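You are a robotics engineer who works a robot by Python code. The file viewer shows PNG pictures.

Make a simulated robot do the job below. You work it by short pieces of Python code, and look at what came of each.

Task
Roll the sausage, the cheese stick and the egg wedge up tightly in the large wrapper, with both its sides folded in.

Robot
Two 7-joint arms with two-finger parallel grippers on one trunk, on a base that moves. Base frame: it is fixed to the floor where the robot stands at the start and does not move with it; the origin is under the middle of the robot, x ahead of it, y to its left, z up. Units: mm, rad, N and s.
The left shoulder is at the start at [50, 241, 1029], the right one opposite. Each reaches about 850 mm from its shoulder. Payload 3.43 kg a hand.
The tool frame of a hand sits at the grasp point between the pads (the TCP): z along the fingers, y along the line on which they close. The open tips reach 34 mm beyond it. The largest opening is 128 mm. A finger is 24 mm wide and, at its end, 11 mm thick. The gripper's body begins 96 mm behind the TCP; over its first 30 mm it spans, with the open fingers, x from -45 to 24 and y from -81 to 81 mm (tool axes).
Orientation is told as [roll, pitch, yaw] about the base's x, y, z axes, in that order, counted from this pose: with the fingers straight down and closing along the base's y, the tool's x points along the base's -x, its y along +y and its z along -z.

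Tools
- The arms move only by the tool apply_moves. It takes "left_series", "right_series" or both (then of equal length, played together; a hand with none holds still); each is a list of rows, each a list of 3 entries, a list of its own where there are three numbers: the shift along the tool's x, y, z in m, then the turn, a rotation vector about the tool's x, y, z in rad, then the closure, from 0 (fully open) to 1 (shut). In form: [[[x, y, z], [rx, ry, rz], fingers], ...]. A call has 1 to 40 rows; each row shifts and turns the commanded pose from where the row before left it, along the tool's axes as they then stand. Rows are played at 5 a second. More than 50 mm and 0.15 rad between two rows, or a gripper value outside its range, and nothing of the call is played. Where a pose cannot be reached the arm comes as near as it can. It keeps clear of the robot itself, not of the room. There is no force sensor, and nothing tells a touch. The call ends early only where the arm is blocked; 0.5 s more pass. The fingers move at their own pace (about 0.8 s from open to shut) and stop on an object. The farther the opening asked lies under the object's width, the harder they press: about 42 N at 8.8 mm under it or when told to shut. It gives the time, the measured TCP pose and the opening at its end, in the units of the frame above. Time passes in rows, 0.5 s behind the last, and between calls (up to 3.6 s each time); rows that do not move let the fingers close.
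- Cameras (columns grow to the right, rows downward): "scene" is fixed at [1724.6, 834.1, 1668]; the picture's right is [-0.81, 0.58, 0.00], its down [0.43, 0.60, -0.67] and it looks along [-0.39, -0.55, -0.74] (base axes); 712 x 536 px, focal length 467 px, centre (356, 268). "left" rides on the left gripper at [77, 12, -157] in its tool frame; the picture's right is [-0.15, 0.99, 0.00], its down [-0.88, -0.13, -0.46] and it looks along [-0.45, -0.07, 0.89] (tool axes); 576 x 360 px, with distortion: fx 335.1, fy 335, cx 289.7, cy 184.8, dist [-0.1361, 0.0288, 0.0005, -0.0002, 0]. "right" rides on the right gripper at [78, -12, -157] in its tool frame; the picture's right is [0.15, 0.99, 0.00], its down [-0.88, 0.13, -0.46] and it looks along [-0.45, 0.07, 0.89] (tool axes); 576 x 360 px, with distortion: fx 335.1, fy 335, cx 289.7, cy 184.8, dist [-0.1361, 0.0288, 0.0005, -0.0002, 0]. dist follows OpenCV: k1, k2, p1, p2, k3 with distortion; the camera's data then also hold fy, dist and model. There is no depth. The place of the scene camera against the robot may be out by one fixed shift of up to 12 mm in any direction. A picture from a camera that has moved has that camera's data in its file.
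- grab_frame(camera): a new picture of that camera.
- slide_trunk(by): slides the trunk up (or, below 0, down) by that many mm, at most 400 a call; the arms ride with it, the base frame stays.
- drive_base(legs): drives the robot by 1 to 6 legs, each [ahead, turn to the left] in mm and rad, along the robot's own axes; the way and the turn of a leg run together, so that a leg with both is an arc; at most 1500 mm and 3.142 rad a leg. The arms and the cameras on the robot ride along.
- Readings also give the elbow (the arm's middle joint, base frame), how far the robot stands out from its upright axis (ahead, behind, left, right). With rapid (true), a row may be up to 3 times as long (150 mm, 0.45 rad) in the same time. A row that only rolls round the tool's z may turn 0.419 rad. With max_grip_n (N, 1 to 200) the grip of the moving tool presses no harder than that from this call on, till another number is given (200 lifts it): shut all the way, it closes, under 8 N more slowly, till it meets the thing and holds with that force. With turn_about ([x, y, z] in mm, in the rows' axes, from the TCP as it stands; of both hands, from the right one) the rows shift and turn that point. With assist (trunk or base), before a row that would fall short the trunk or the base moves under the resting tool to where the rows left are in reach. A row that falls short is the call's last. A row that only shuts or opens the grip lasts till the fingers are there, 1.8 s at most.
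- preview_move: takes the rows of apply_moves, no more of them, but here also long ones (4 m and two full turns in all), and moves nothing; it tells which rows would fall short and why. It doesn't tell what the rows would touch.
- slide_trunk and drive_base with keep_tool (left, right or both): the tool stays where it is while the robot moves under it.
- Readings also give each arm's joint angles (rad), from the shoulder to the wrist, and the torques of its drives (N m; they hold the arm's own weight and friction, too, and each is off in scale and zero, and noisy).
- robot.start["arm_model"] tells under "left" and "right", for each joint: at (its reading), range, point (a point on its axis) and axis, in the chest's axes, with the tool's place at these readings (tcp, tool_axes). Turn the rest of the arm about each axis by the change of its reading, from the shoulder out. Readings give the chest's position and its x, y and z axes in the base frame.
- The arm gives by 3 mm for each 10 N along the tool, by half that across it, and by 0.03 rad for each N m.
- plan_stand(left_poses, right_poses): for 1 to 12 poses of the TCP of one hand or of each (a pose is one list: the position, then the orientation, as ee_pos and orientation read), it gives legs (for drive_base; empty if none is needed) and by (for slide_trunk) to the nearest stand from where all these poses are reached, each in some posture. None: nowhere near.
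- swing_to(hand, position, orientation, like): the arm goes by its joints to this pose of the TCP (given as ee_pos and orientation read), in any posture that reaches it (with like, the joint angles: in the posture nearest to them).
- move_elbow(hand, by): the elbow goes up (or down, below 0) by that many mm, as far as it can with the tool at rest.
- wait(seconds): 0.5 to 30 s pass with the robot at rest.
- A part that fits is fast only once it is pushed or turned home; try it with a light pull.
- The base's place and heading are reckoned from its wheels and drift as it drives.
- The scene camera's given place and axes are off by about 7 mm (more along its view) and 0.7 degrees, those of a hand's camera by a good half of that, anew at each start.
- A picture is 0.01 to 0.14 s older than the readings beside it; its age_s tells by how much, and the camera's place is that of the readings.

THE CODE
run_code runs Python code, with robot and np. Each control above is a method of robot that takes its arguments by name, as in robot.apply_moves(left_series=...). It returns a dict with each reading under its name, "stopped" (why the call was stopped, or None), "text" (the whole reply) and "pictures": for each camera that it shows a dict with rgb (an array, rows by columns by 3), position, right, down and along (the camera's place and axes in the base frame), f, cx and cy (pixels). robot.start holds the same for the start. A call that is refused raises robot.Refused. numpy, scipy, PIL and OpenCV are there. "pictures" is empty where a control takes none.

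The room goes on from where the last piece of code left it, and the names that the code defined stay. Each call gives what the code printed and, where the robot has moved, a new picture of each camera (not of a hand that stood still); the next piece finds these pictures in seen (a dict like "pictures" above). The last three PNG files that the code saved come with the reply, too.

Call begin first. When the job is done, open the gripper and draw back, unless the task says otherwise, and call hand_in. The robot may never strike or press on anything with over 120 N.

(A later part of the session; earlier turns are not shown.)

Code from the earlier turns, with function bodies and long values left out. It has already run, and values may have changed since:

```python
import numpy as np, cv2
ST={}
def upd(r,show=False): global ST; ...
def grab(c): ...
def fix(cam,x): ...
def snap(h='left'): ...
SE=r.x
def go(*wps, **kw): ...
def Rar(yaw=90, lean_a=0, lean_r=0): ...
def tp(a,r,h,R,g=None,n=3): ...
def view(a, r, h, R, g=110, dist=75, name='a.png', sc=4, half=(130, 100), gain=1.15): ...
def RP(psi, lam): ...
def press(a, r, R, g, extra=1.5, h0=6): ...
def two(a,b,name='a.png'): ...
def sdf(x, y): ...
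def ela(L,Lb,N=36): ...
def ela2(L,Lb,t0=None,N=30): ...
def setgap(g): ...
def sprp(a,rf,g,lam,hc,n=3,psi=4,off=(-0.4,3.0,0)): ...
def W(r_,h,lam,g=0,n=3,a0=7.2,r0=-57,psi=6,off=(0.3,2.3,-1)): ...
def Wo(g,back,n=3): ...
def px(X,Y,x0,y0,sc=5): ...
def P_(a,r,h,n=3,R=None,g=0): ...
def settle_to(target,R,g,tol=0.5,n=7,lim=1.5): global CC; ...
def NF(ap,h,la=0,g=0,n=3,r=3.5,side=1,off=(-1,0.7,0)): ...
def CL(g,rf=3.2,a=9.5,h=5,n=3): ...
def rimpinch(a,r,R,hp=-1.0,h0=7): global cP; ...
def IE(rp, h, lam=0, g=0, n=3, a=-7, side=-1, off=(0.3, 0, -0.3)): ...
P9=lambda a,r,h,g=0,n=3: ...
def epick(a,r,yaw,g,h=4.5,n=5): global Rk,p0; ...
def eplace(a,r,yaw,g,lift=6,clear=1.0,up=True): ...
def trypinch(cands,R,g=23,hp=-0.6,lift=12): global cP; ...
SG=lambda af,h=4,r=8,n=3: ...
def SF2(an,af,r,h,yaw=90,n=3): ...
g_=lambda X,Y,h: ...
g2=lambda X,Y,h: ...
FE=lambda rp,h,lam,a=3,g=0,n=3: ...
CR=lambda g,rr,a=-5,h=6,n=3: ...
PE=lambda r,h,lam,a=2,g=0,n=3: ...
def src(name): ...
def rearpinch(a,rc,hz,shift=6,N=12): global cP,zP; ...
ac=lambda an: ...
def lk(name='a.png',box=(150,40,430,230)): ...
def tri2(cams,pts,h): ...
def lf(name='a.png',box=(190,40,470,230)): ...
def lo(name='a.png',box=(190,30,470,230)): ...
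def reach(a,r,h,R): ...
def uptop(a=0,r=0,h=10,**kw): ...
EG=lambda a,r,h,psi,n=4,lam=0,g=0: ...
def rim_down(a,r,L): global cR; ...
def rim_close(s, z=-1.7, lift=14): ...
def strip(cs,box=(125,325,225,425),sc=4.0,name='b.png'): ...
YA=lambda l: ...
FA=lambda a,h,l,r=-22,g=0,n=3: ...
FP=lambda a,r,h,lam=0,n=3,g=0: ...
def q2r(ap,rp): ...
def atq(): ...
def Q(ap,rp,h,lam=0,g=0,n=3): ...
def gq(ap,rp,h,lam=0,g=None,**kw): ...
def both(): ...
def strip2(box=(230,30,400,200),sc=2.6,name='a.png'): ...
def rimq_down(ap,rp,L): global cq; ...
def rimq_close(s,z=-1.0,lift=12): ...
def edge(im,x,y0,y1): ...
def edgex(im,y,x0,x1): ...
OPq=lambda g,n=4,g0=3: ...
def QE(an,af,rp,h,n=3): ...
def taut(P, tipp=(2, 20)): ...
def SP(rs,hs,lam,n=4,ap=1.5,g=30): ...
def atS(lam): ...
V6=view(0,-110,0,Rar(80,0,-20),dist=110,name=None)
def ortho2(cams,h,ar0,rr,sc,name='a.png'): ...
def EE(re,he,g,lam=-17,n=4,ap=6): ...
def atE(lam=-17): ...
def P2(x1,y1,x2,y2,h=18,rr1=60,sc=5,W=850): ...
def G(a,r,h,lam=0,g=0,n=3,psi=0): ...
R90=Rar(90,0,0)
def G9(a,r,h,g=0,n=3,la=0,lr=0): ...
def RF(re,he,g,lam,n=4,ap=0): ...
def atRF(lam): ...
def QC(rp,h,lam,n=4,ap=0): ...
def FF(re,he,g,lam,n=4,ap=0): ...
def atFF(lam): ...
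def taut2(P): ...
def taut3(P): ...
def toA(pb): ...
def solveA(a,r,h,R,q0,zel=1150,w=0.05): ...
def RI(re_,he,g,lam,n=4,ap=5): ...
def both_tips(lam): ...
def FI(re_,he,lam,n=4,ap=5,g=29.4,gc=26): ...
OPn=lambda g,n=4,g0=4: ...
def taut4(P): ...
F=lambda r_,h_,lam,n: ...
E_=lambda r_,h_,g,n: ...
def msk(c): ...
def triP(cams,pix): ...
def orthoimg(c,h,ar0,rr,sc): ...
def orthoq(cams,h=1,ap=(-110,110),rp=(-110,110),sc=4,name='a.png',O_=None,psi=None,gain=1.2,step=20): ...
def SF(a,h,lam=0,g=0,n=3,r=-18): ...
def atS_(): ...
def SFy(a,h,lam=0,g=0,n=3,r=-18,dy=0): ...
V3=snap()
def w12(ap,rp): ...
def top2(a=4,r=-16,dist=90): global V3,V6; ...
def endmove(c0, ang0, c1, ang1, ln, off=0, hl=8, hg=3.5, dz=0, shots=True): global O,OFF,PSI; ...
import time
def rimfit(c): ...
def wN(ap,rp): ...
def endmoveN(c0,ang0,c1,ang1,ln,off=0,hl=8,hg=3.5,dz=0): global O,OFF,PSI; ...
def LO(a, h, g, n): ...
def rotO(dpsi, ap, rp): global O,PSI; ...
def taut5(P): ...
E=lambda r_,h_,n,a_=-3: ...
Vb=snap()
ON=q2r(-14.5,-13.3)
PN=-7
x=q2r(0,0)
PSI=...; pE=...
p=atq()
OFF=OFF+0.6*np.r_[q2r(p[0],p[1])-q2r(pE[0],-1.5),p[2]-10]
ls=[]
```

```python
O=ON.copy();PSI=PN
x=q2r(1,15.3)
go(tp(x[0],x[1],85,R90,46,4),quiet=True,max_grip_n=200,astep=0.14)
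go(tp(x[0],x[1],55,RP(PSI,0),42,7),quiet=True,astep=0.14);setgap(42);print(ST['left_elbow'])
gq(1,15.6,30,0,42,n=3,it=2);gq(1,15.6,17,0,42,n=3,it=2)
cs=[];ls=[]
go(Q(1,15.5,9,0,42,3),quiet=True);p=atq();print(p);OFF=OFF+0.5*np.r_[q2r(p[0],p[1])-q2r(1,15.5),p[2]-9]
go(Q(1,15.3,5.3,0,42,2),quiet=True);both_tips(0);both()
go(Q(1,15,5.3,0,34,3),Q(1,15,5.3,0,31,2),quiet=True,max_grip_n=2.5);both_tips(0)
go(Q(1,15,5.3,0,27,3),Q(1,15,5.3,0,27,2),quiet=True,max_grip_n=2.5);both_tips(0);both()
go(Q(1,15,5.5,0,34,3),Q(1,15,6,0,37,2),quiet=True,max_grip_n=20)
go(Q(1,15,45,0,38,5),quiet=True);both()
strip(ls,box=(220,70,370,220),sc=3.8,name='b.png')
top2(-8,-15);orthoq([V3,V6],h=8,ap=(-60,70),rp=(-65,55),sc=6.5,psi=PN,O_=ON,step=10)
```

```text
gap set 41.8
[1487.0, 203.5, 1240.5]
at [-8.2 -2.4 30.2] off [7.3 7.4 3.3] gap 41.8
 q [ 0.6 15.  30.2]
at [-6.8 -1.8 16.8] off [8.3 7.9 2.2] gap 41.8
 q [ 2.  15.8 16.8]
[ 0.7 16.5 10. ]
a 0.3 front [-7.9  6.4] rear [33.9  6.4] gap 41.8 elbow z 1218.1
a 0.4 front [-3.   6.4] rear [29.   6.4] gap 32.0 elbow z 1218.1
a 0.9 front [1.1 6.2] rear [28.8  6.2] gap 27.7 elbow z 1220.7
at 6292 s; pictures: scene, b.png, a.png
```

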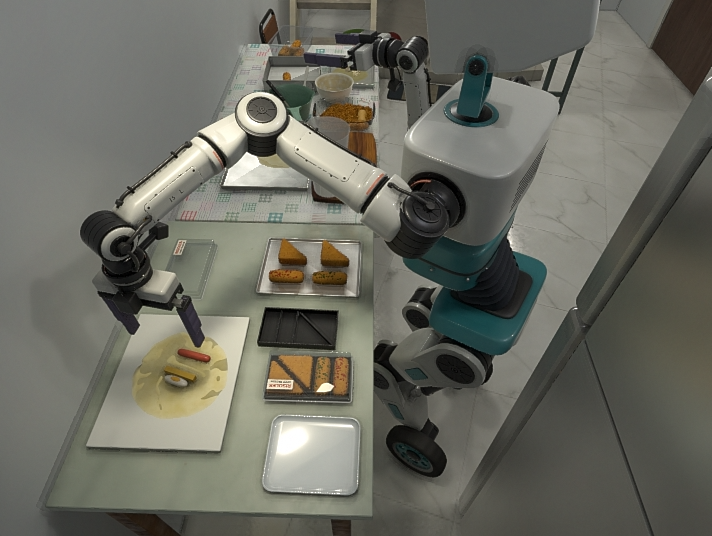

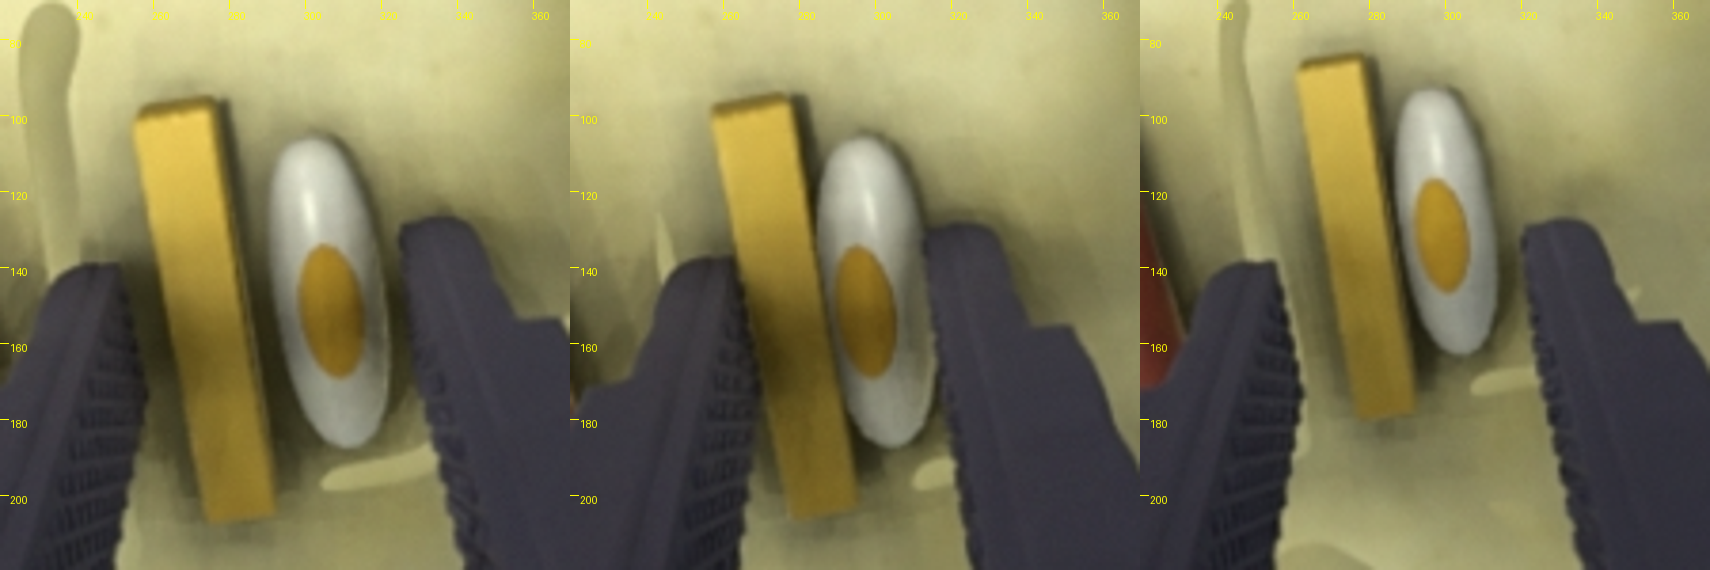

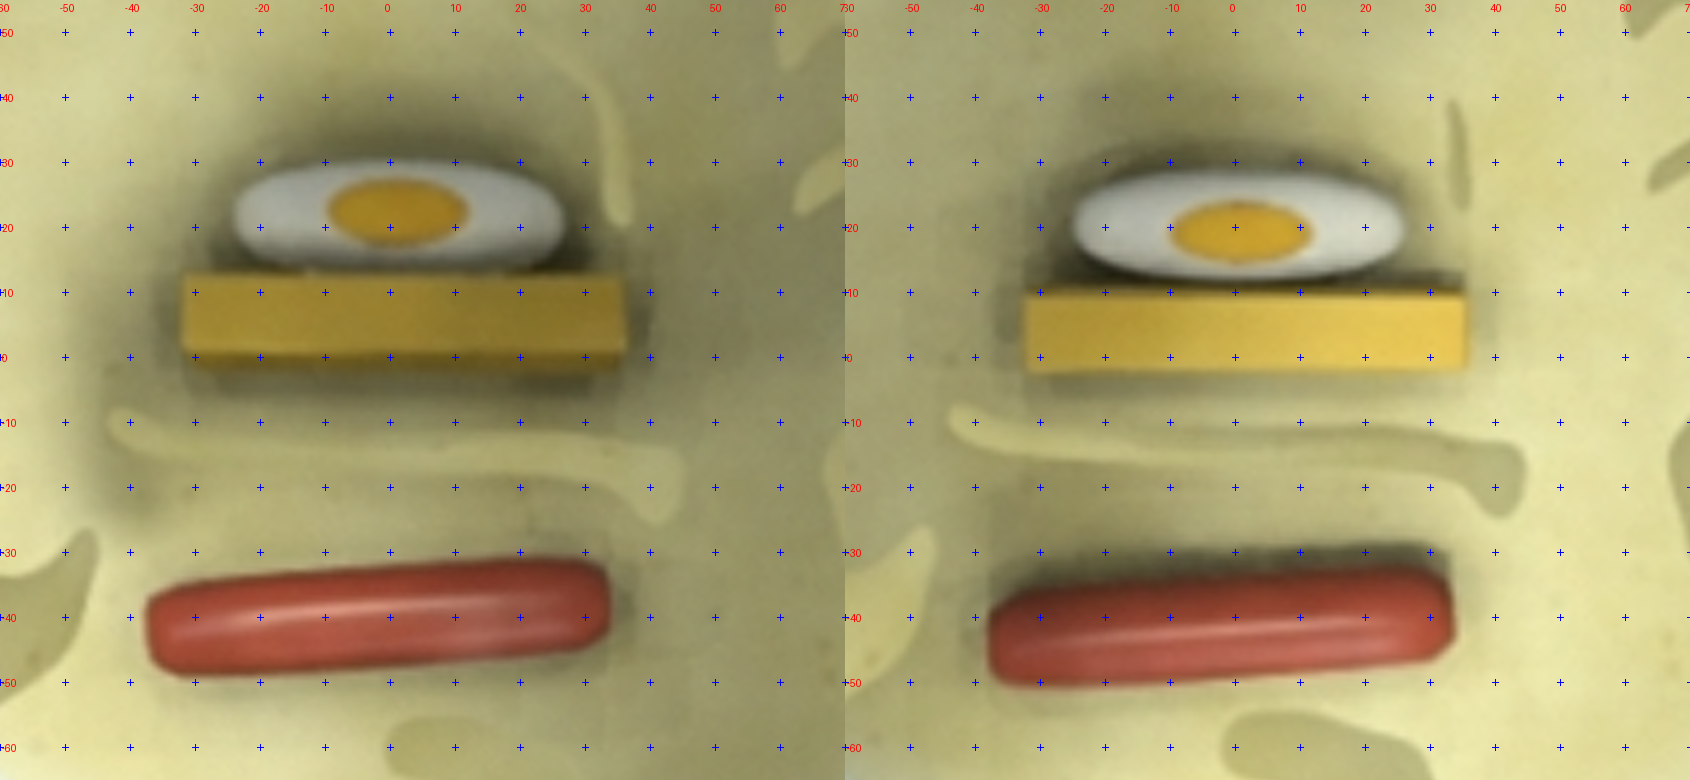

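```python
ln=71;g0=85;off=-2;hg=3.5
O=wN(-2,-41);PSI=PN+90+3.3;x=q2r(off,0)
go(tp(x[0],x[1],60,RP(PSI,0),g0,6),quiet=True,astep=0.14,max_grip_n=200);setgap(g0)
gq(off,0,30,0,g0,n=3,it=2);gq(off,0,12,0,g0,n=4,it=2)
cs=[];ls=[]
go(Q(off,0,hg+0.5,0,g0,4),quiet=True);both()
go(Q(off,0,hg,0,ln+8,3),Q(off,0,hg,0,ln+2,3),quiet=True,max_grip_n=3)
go(Q(off,0,hg,0,ln-7,3),Q(off,0,hg,0,ln-7,5),quiet=True,max_grip_n=3);p0=atq();g=ST['left_finger_gap'];print('grip',p0,g)
go(Q(off,0,hg+22,0,ln-7,5),quiet=True)
O=wN(1.3,13.4);PSI=PN+90
go(Q(p0[0],0,hg+22,0,ln-7,10),quiet=True)
for hh in (p0[2]+18,p0[2]+15.5,p0[2]+13.5):
    go(Q(p0[0],0,hh,0,ln-7,3),quiet=True);p=atq();OFF=OFF+np.r_[q2r(p[0],p[1])-q2r(p0[0],0),p[2]-hh]*0.5;print(p)
both()
strip(ls,box=(190,80,390,230),sc=4,name='a.png');strip(cs[-1:],box=(145,350,215,410),name='b.png',sc=10)
```

```text
gap set 85.4
at [-17.3 -58.   31.4] off [7.8 9.5 3.3] gap 85.4
 q [-0.3 -0.4 31.4]
at [-19.2 -60.3  11.5] off [6.8 8.  2.5] gap 85.4
 q [-2.7  1.4 11.5]
grip [-3.3 -0.2  3.9] 71.5
[-2.4 -1.7 22.9]
[-3.2  0.6 19.7]
[-3.9  0.8 16.8]
at 6308 s; pictures: scene, left, a.png, b.png
```

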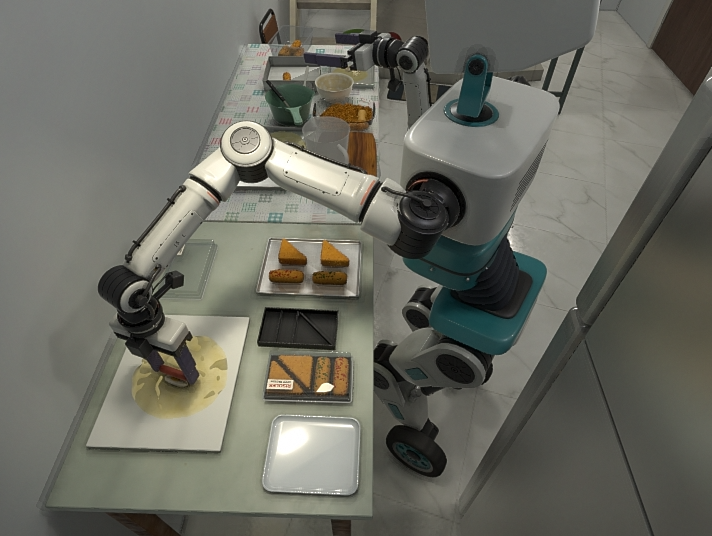

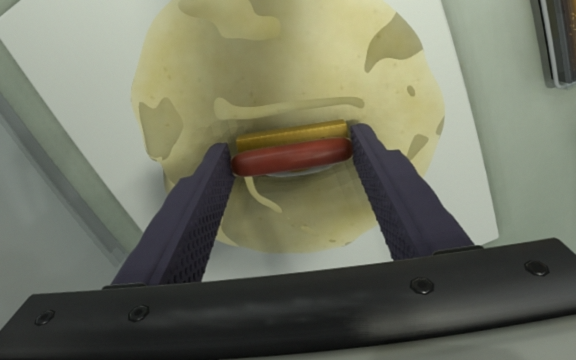

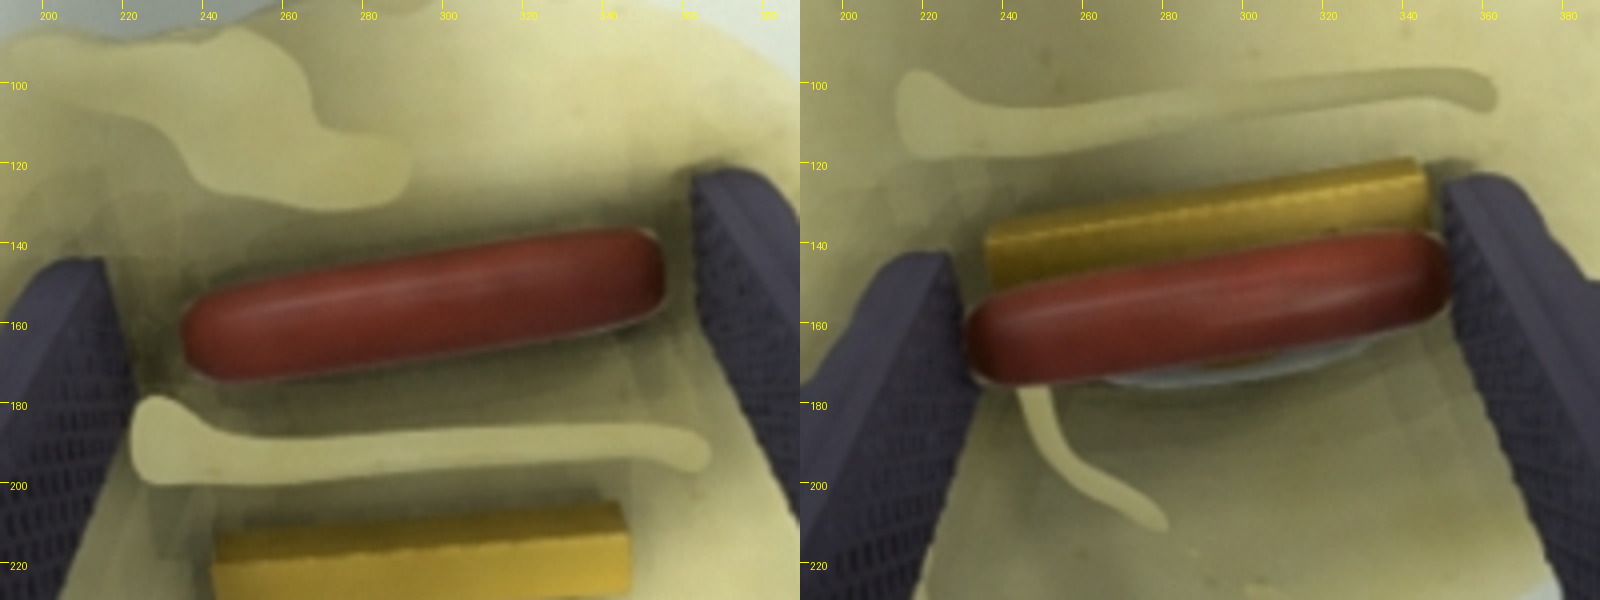

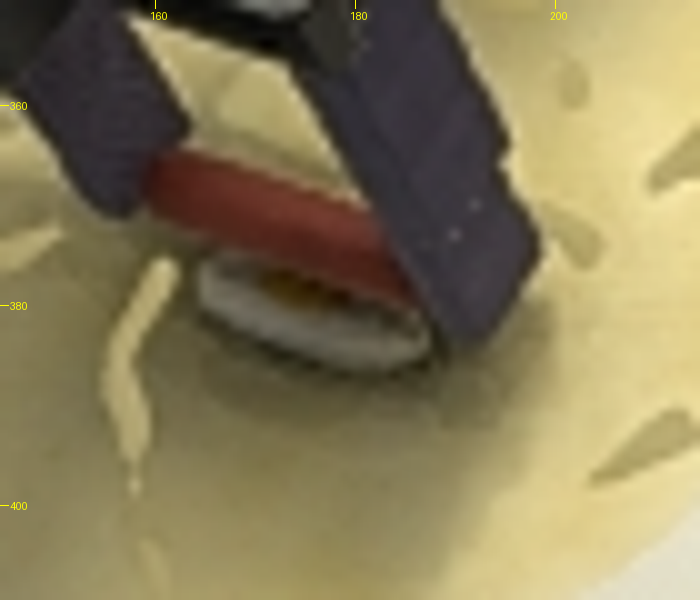

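```python
import time
for n in ['Q','gq','atq','q2r','rimq_down','rimq_close','top2','both','SF','SFy','atS_','RI','FI','both_tips','EE','atE','RF','FF','taut5']:
    try:
        print(src(n))
    except Exception as e:
        print(n,'ERR',e)
print(O,PSI,OFF,atq())
```

```text
('code525', 'def Q(ap,rp,h,lam=0,g=0,n=3):\n    x=q2r(ap,rp);return tp(x[0]-OFF[0],x[1]-OFF[1],h-OFF[2],RP(PSI,lam),g,n)\n')
('code525', "def gq(ap,rp,h,lam=0,g=None,**kw):\n    x=q2r(ap,rp);goc(x[0],x[1],h,RP(PSI,lam),g,**kw);print(' q',atq())\n")
('code525', 'def atq():\n    p=at();t=np.radians(PSI);d=p[:2]-O\n    return np.round([d[0]*np.cos(t)+d[1]*np.sin(t),-d[0]*np.sin(t)+d[1]*np.cos(t),p[2]],1)\n')
('code525', 'def q2r(ap,rp):\n    t=np.radians(PSI);return O+np.array([ap*np.cos(t)-rp*np.sin(t),ap*np.sin(t)+rp*np.cos(t)])\n')
('code533', 'def rimq_down(ap,rp,L):\n    global cq\n    x=q2r(ap,rp)\n    go(tp(x[0],x[1],40,RP(PSI,L),24,4),quiet=True,max_grip_n=200);setgap(23)\n    gq(ap,rp,18,L,23,n=3,it=1)\n    gq(ap,rp,7,L,23,n=4,it=2)\n    cq=(ap,rp)\n')
('code533', "def rimq_close(s,z=-1.0,lift=12):\n    ap,rp=cq\n    go(Q(ap,rp,3,3*s,23,2),Q(ap,rp,1,3*s,23,2),Q(ap,rp,z,3*s,23,2),quiet=True);print('down',atq())\n    go(Q(ap,rp+4.5*s,z,3*s,14,3),Q(ap,rp+4.5*s,z,3*s,13,2),quiet=True,max_grip_n=15)\n    go(Q(ap,rp+5*s,z,2*s,12,2),Q(ap,rp+6.5*s,z,2*s,6,3),quiet=True,max_grip_n=15)\n    go(Q(ap,rp+8*s,z,2*s,0,3),Q(ap,rp+8*s,z,2*s,0,2),quiet=True,max_grip_n=15);print('shut',atq(),ST['left_finger_gap'])\n    go(Q(ap,rp+11*s,lift,0,0,3),quiet=True);print('up',atq(),ST['left_finger_gap'])\n")
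('code786', "def top2(a=4,r=-16,dist=90):\n    global V3,V6\n    go(tp(a,r,95,tcp('left')[1],None,3),quiet=True,max_grip_n=200)\n    go(tp(a,r,95,Rar(90,0,0),110,5),quiet=True,astep=0.14)\n    view(a,r+10,10,Rar(90,0,-24),dist=dist,name=None,g=125);upd(robot.wait(seconds=0.5));V6=snap()\n    view(a,r,10,Rar(90,0,0),dist=dist,name=None,g=125);upd(robot.wait(seconds=0.5));V3=snap()\n")
('code526', "def both():\n    cs.append(fix(grab('scene'),SE));ls.append(snap())\n")
('code774', 'def SF(a,h,lam=0,g=0,n=3,r=-18): return Q(r,-a,h,lam,g,n)\n')
('code776', 'def SFy(a,h,lam=0,g=0,n=3,r=-18,dy=0):\n    x=q2r(r,-a);return tp(x[0]-OFF[0],x[1]-OFF[1],h-OFF[2],RP(PSI+dy,lam),g,n)\n')
('code774', "def atS_(): p=atq();return [-p[1],p[0],p[2],ST['left_finger_gap']]\n")
('code665', 'def RI(re_,he,g,lam,n=4,ap=5):\n    l=np.radians(lam);return Q(ap,re_-g/2*np.cos(l),he-g/2*np.sin(l),lam,g,n)\n')
('code669', 'def FI(re_,he,lam,n=4,ap=5,g=29.4,gc=26):\n    l=np.radians(lam);return Q(ap,re_+g/2*np.cos(l),he+g/2*np.sin(l),lam,gc,n)\n')
('code665', "def both_tips(lam):\n    l=np.radians(lam);p=atq();g=ST['left_finger_gap'];n=np.array([np.cos(l),np.sin(l)])\n    print('a',p[0],'front',np.round(p[1:]-g/2*n,1),'rear',np.round(p[1:]+g/2*n,1),'gap',g,'elbow z',ST['left_elbow'][2])\n")
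('code567', 'def EE(re,he,g,lam=-17,n=4,ap=6):\n    l=np.radians(lam);return Q(ap,re+g/2*np.cos(l),he+g/2*np.sin(l),lam,g,n)\n')
('code567', "def atE(lam=-17):\n    l=np.radians(lam);p=atq();g=ST['left_finger_gap'];return np.round([p[0],p[1]-g/2*np.cos(l),p[2]-g/2*np.sin(l),g],1)\n")
('code601', 'def RF(re,he,g,lam,n=4,ap=0):\n    l=np.radians(lam);d=g/2+11;return Q(ap,re-d*np.cos(l),he-d*np.sin(l),lam,g,n)\n')
('code609', 'def FF(re,he,g,lam,n=4,ap=0):\n    l=np.radians(lam);d=g/2+11;return Q(ap,re+d*np.cos(l),he+d*np.sin(l),lam,g,n)\n')
('code844', 'def taut5(P):\n    pts=np.array(HQ+[P],float)\n    v=list(ConvexHull(pts).vertices);s=v.index(0);L_=0;i=s\n    while v[i%len(v)]!=len(pts)-1:\n        L_+=np.linalg.norm(pts[v[(i+1)%len(v)]]-pts[v[i%len(v)]]);i+=1\n    return L_\n')
[-7.74 -4.06] 83 [7.   8.21 2.85] [-3.9  0.8 16.8]
at 6308 s; pictures: none, as the robot has not moved
```

```python
cs=[];ls=[]
go(Q(p0[0],0,15.2,0,64,3),quiet=True);print(atq(),ST['left_finger_gap']);both()
go(Q(p0[0],0,15.2,0,77,4),Q(p0[0],0,15.2,0,85,3),quiet=True,max_grip_n=20);both()
go(Q(p0[0],0,55,0,88,6),quiet=True);both()
strip(ls,box=(190,80,390,230),sc=3,name='b.png')
top2(-8,-15);orthoq([V3,V6],h=12,ap=(-70,70),rp=(-55,65),sc=6,psi=PN,O_=ON,step=10)
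```

```text
[-3.   0.7 16.2] 71.5
at 6321 s; pictures: scene, left, b.png, a.png
```

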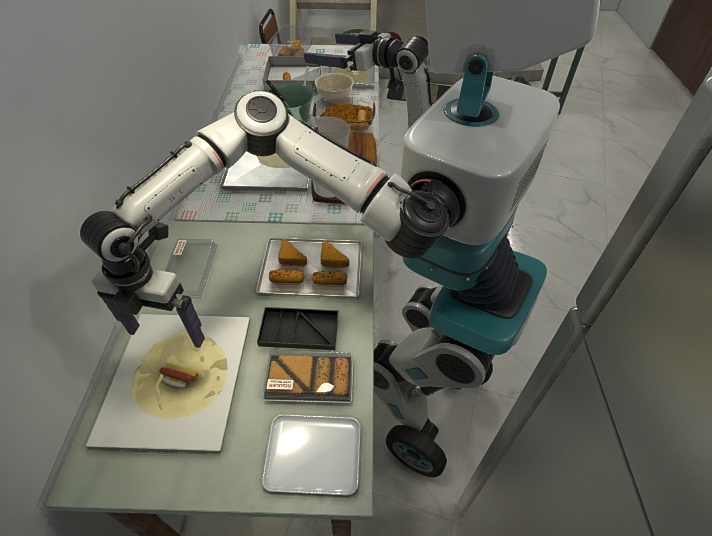

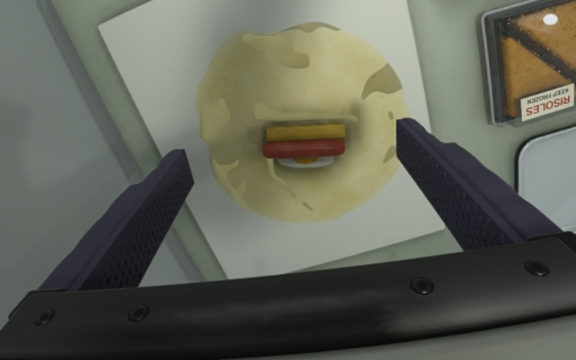

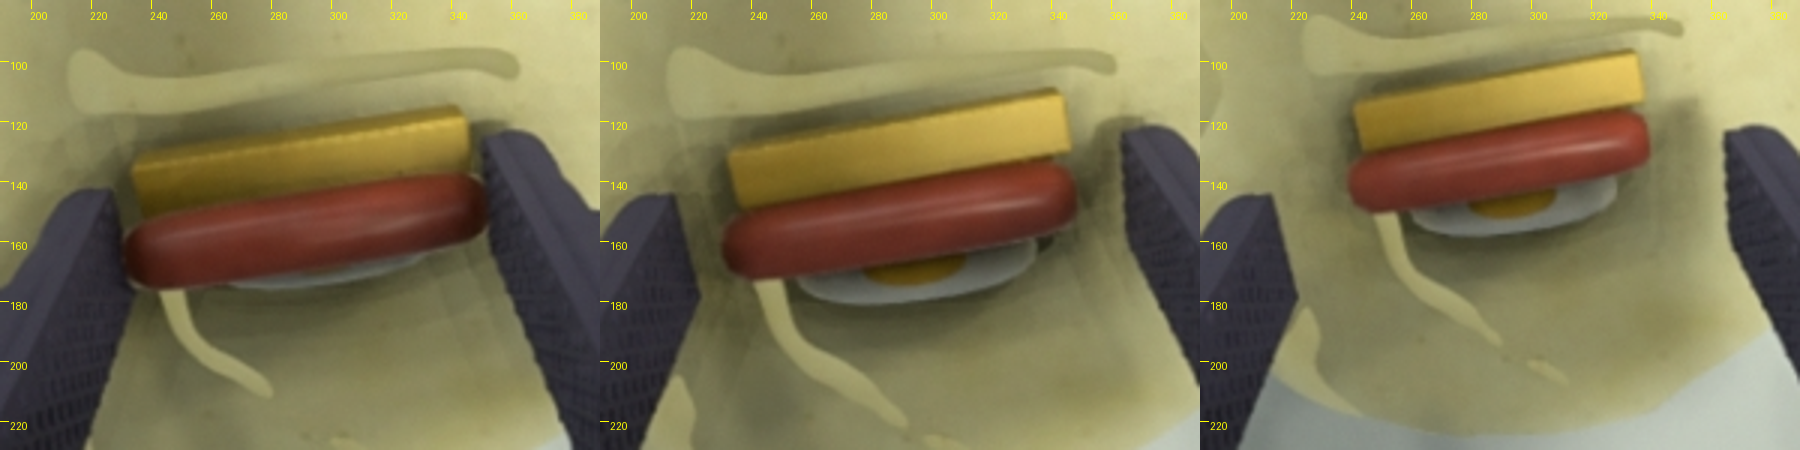

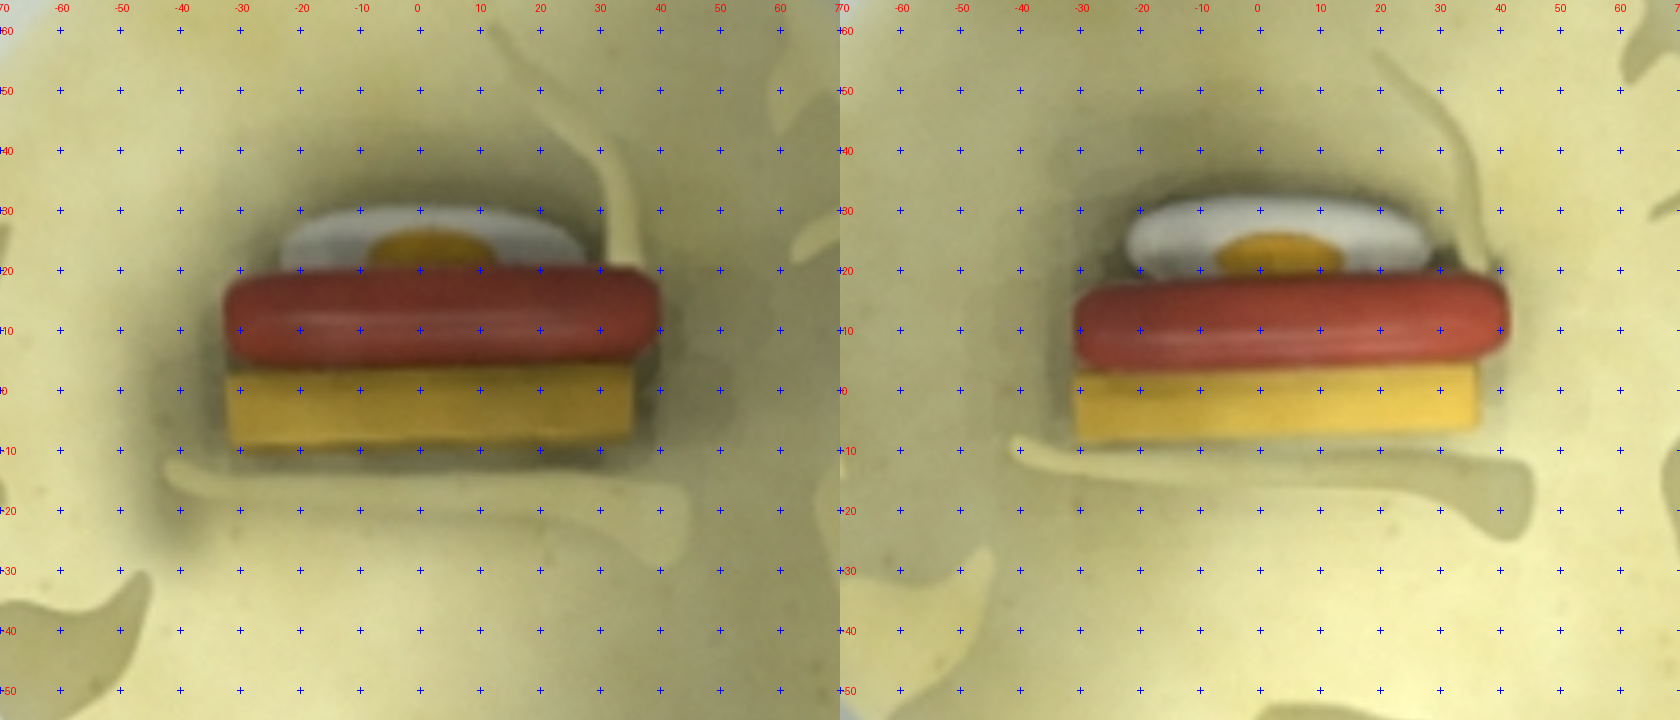

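```python
O=ON.copy();PSI=PN+90;rr=-24.5
go(SF(-24,55,0,10,6,rr),quiet=True,max_grip_n=200,astep=0.14);setgap(0)
gq(rr,24,26,0,0,n=3,it=2);gq(rr,24,17,0,0,n=3,it=2)
cs=[];ls=[]
for aa in (-27,-5,17,38):
    go(SF(aa,15,0,0,2,rr),SF(aa,5,0,0,2,rr),SF(aa,-1.2,0,0,3,rr),SF(aa,-1.2,0,0,4,rr),quiet=True);print(np.round(atS_(),1));both()
    go(SF(aa,15,0,0,2,rr),quiet=True)
go(SF(38,45,0,0,3,rr),quiet=True)
strip(ls,box=(190,80,390,260),sc=2.3,name='b.png')
Vb=view(-8,-25,0,Rar(90,0,-12),g=127,dist=130,name=None);upd(robot.wait(seconds=0.5));Vb=snap();rimfit(Vb)
top2(-8,-15);orthoq([V3,V6],h=12,ap=(-70,70),rp=(-55,65),sc=6,psi=PN,O_=ON,step=10)
orthoq([Vb,fix(grab('scene'),SE)],h=1.3,ap=(-105,105),rp=(-105,105),sc=4,psi=PN,O_=ON,step=20,name='c.png')
```

```text
gap set 0.0
at [-37.  -38.5  26.6] off [7.5 8.3 3.4] gap 0.0
 q [-24.4  23.5  26.6]
at [-34.  -38.6  17.6] off [8.9 8.8 3.4] gap 0.0
 q [-24.1  20.6  17.6]
[-29.9 -25.5  -0.1   0. ]
[ -5.9 -25.3  -0.4   0. ]
[ 15.4 -24.8   0.1   0. ]
[ 37.4 -25.    0.4   0. ]
world [ -7.68 -13.59  94.92] w12 -12.521078645608196 0.3159960060196876
at 6346 s; pictures: scene, b.png, a.png, c.png
```

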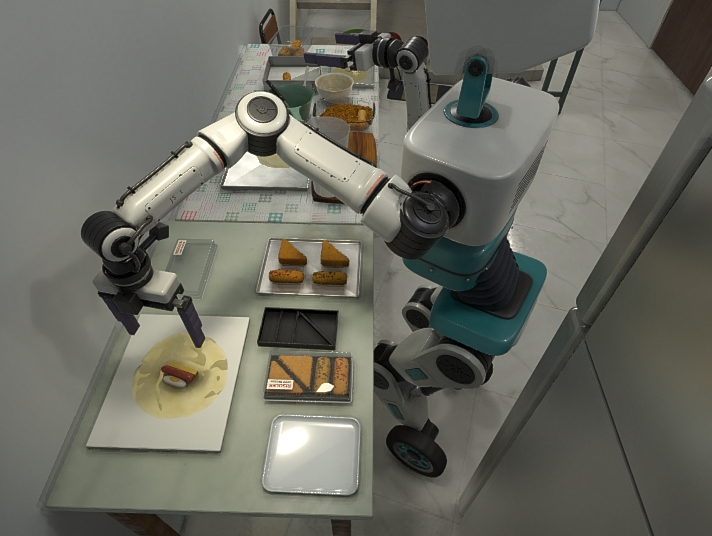

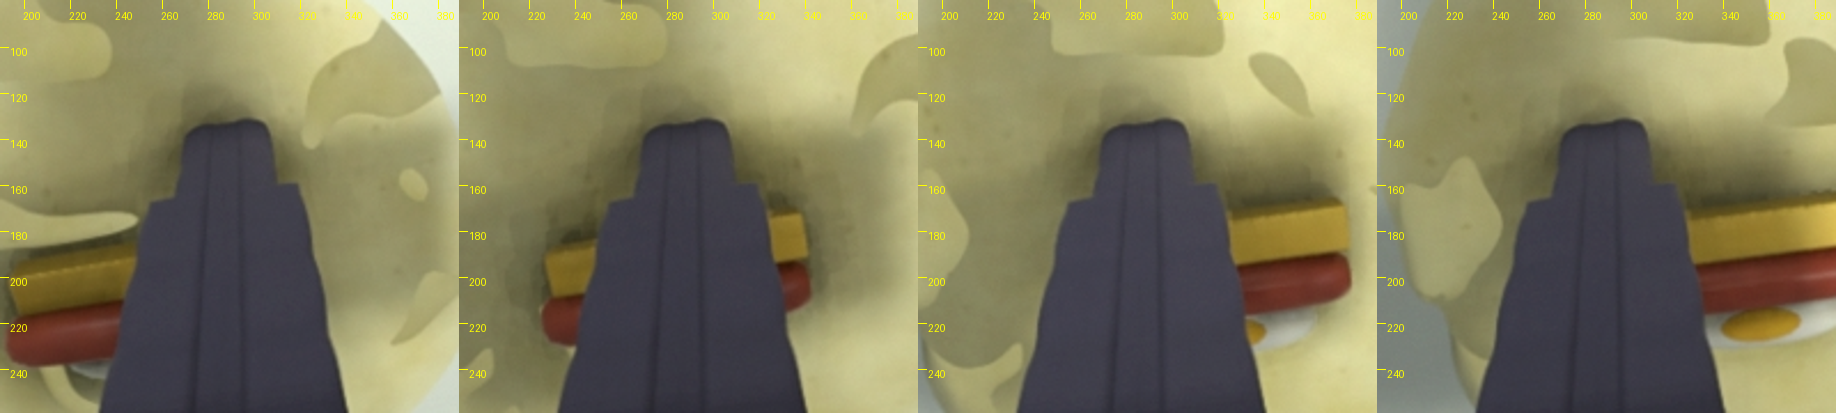

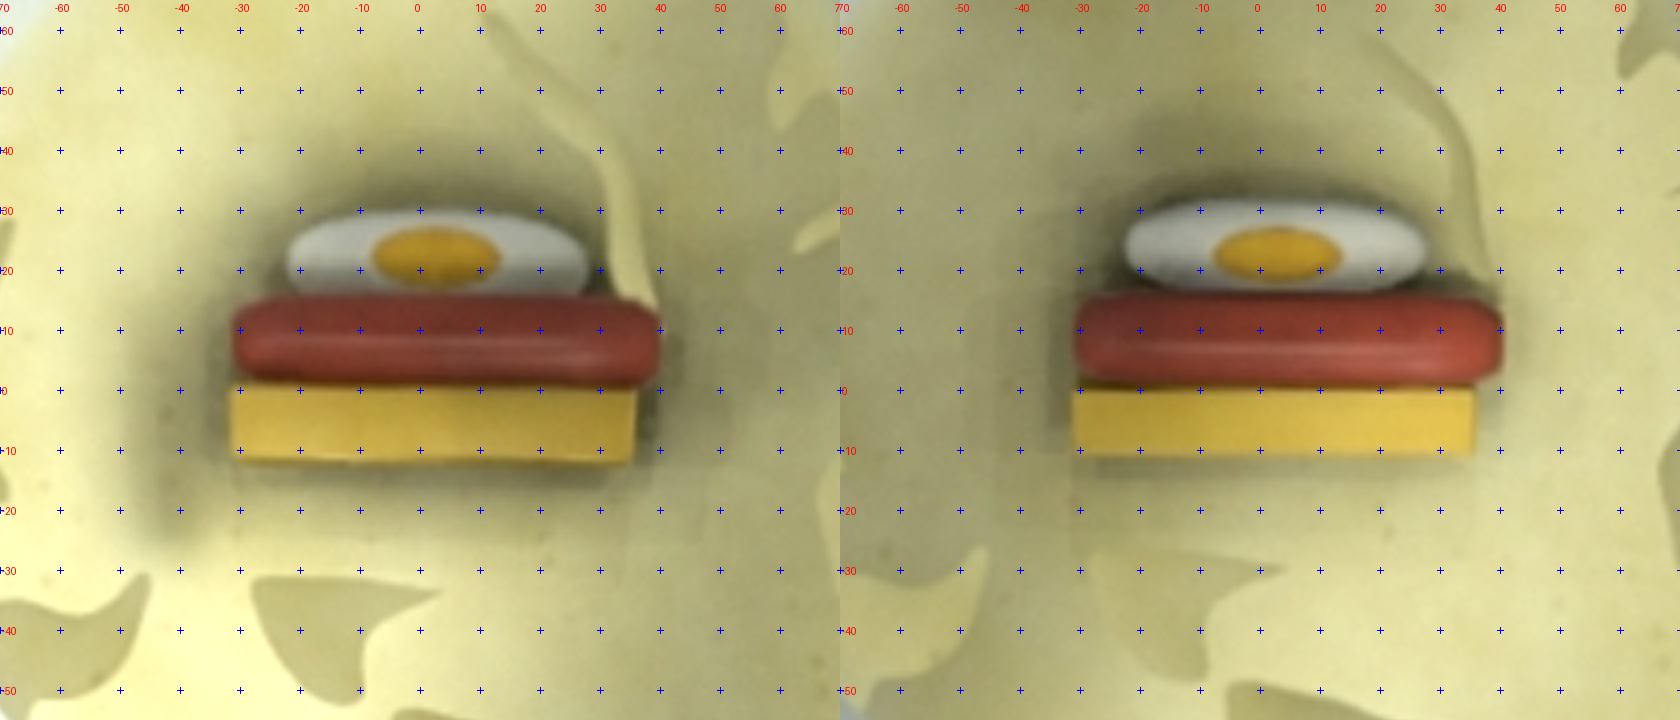

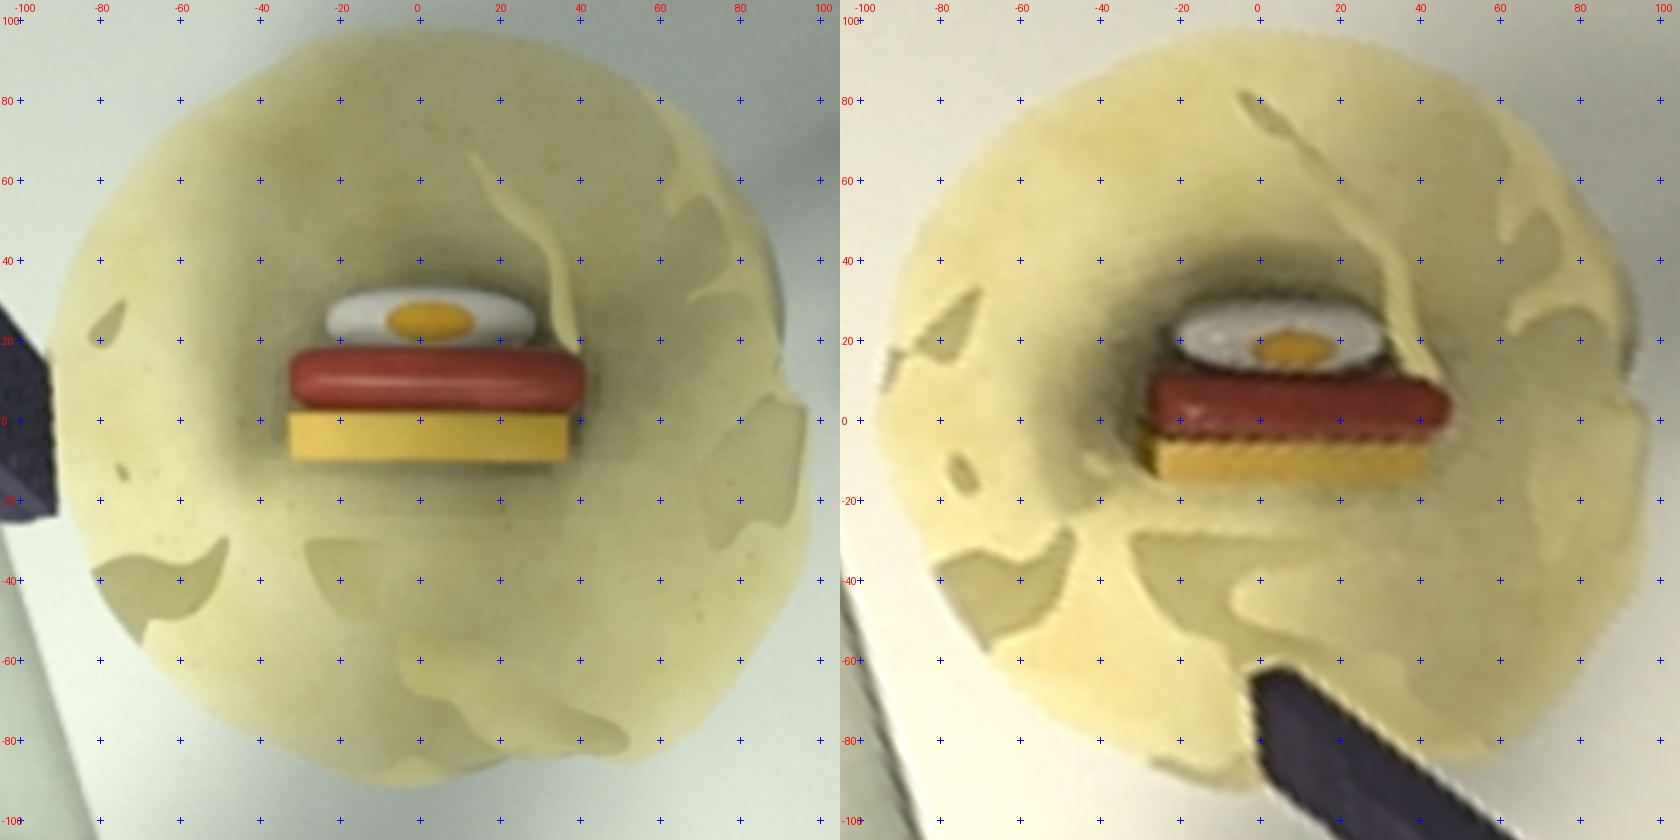

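```python
from PIL import Image
s0=robot.start['pictures']['scene']['rgb']
s1=grab('scene')['rgb']
im=Image.new('RGB',(1800,900))
for i,s in enumerate((s0,s1)):
    im.paste(Image.fromarray(s).crop((100,300,260,460)).resize((900,900),Image.LANCZOS),(900*i,0))
im.save('a.png')
```

```text
at 6346 s; pictures: a.png
```

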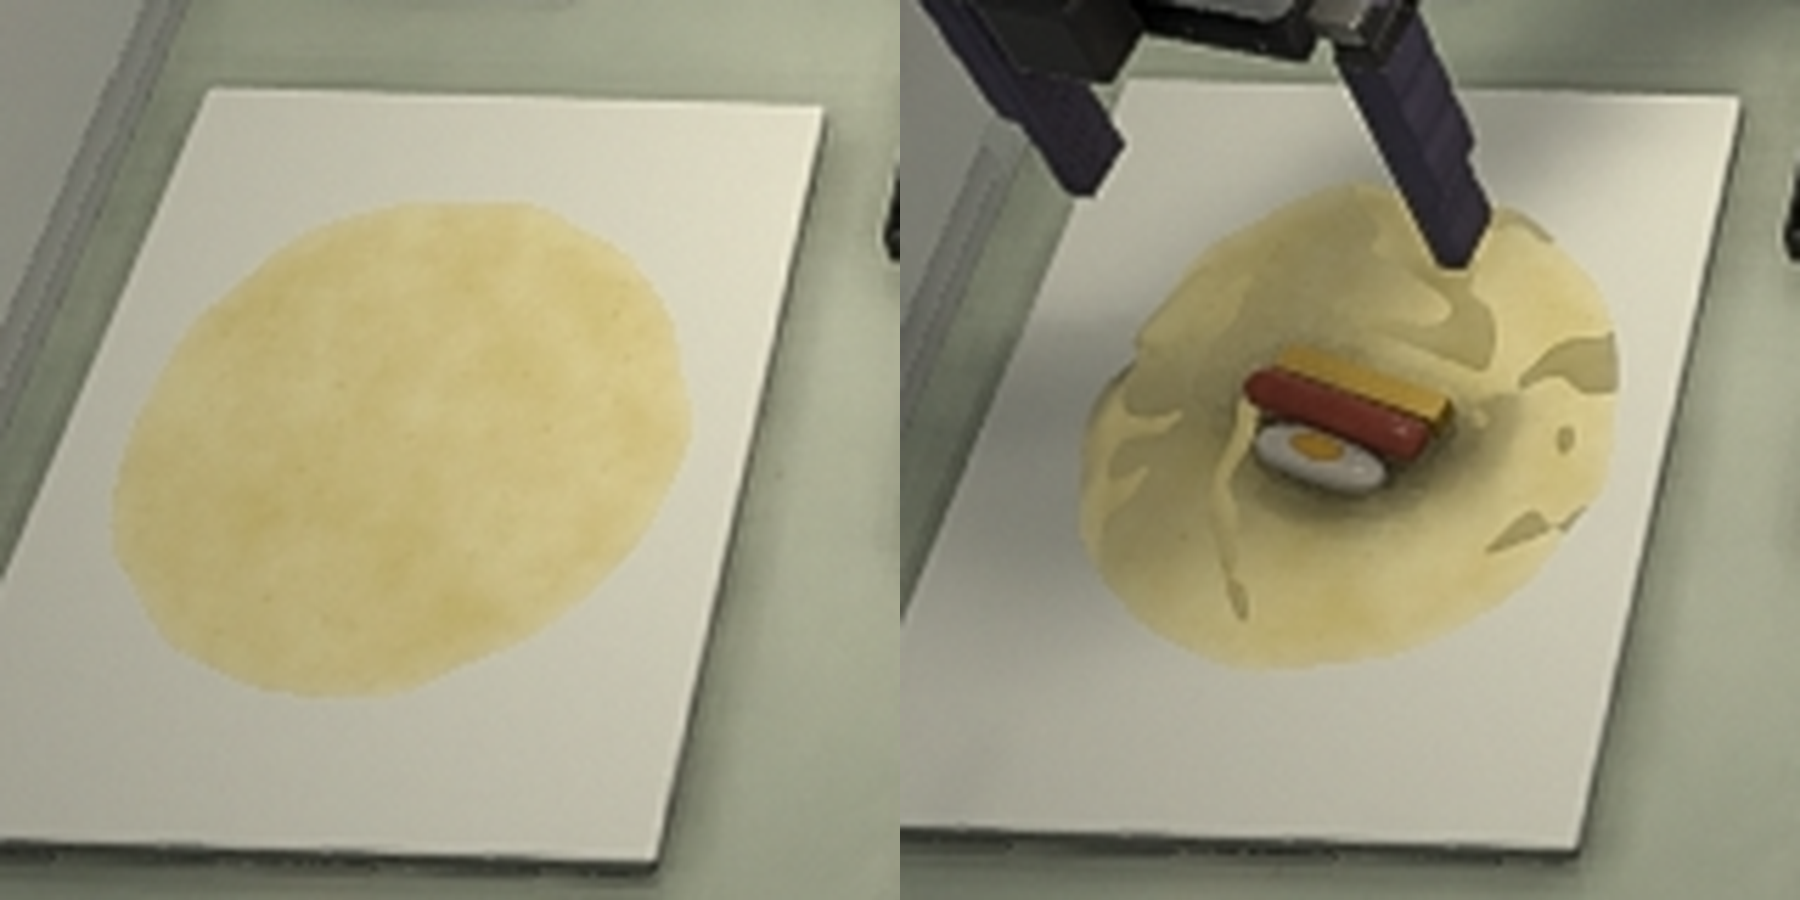

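```python
O=ON.copy();PSI=PN+90;rr=-2
x=q2r(rr,-91)
go(tp(x[0],x[1],80,RP(PSI,3),30,6),quiet=True,max_grip_n=200,astep=0.14);print(ST['left_elbow'])
rimq_down(rr,-(95.5-2.5),3)
cs=[];ls=[];both()
strip(ls,box=(200,60,400,230),sc=4,name='a.png')
```

```text
[1509.4, 194.2, 1169.9]
gap set 24.2
at [ 82.1 -32.4  15.4] off [9.6 6.9 0.8] gap 24.2
 q [ -3.8 -93.9  15.4]
at [ 81. -30.   7.] off [6.9 7.3 1.9] gap 24.2
 q [ -1.5 -92.5   7. ]
at 6352 s; pictures: scene, left, a.png
```

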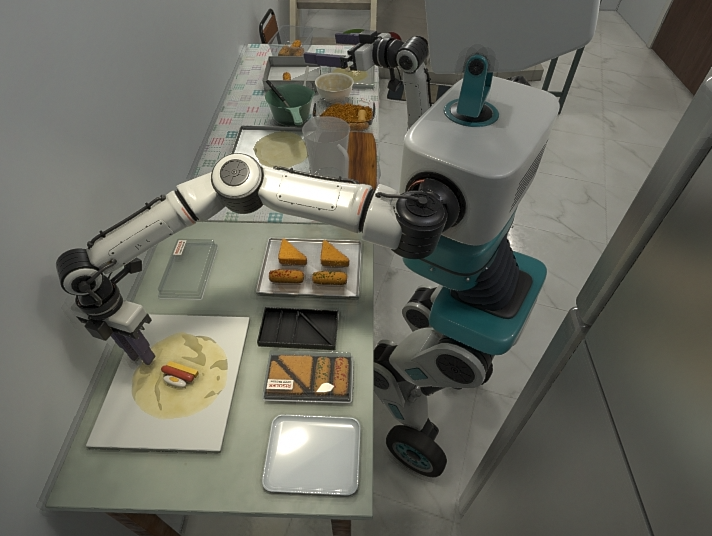

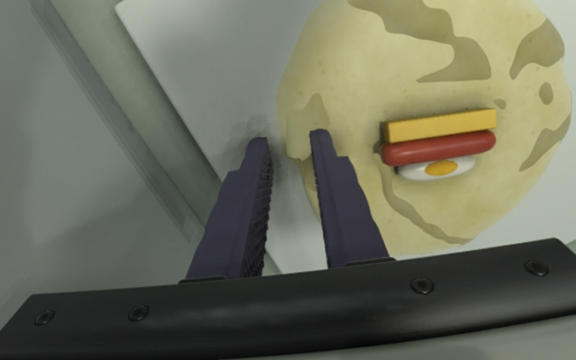

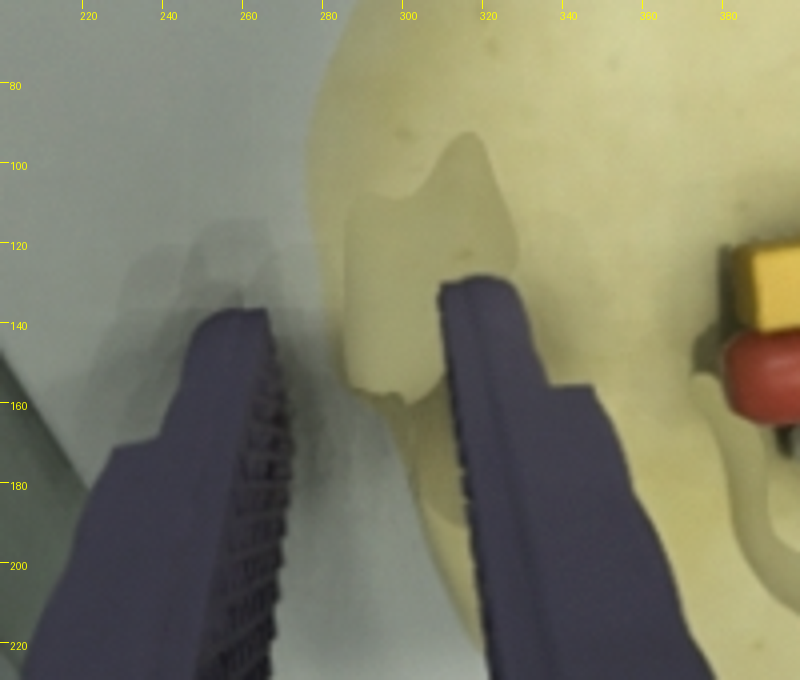

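```python
gq(rr,-94.7,7,3,23,n=3,it=1);cq=(rr,-94.7)
cs=[];ls=[];both()
rimq_close(1,z=-2);both()
strip(ls,box=(200,60,400,230),sc=4,name='a.png');strip(cs,box=(105,320,205,415),name='b.png',sc=7)
```

```text
at [ 82.8 -30.1   7. ] off [6.6 8.  1.9] gap 24.2
 q [ -1.4 -94.3   7. ]
down [ -2.1 -95.5   0.7]
shut [ -3.6 -87.9   0. ] 2.7
up [ -2.7 -83.3  11.3] 2.7
at 6362 s; pictures: scene, left, a.png, b.png
```

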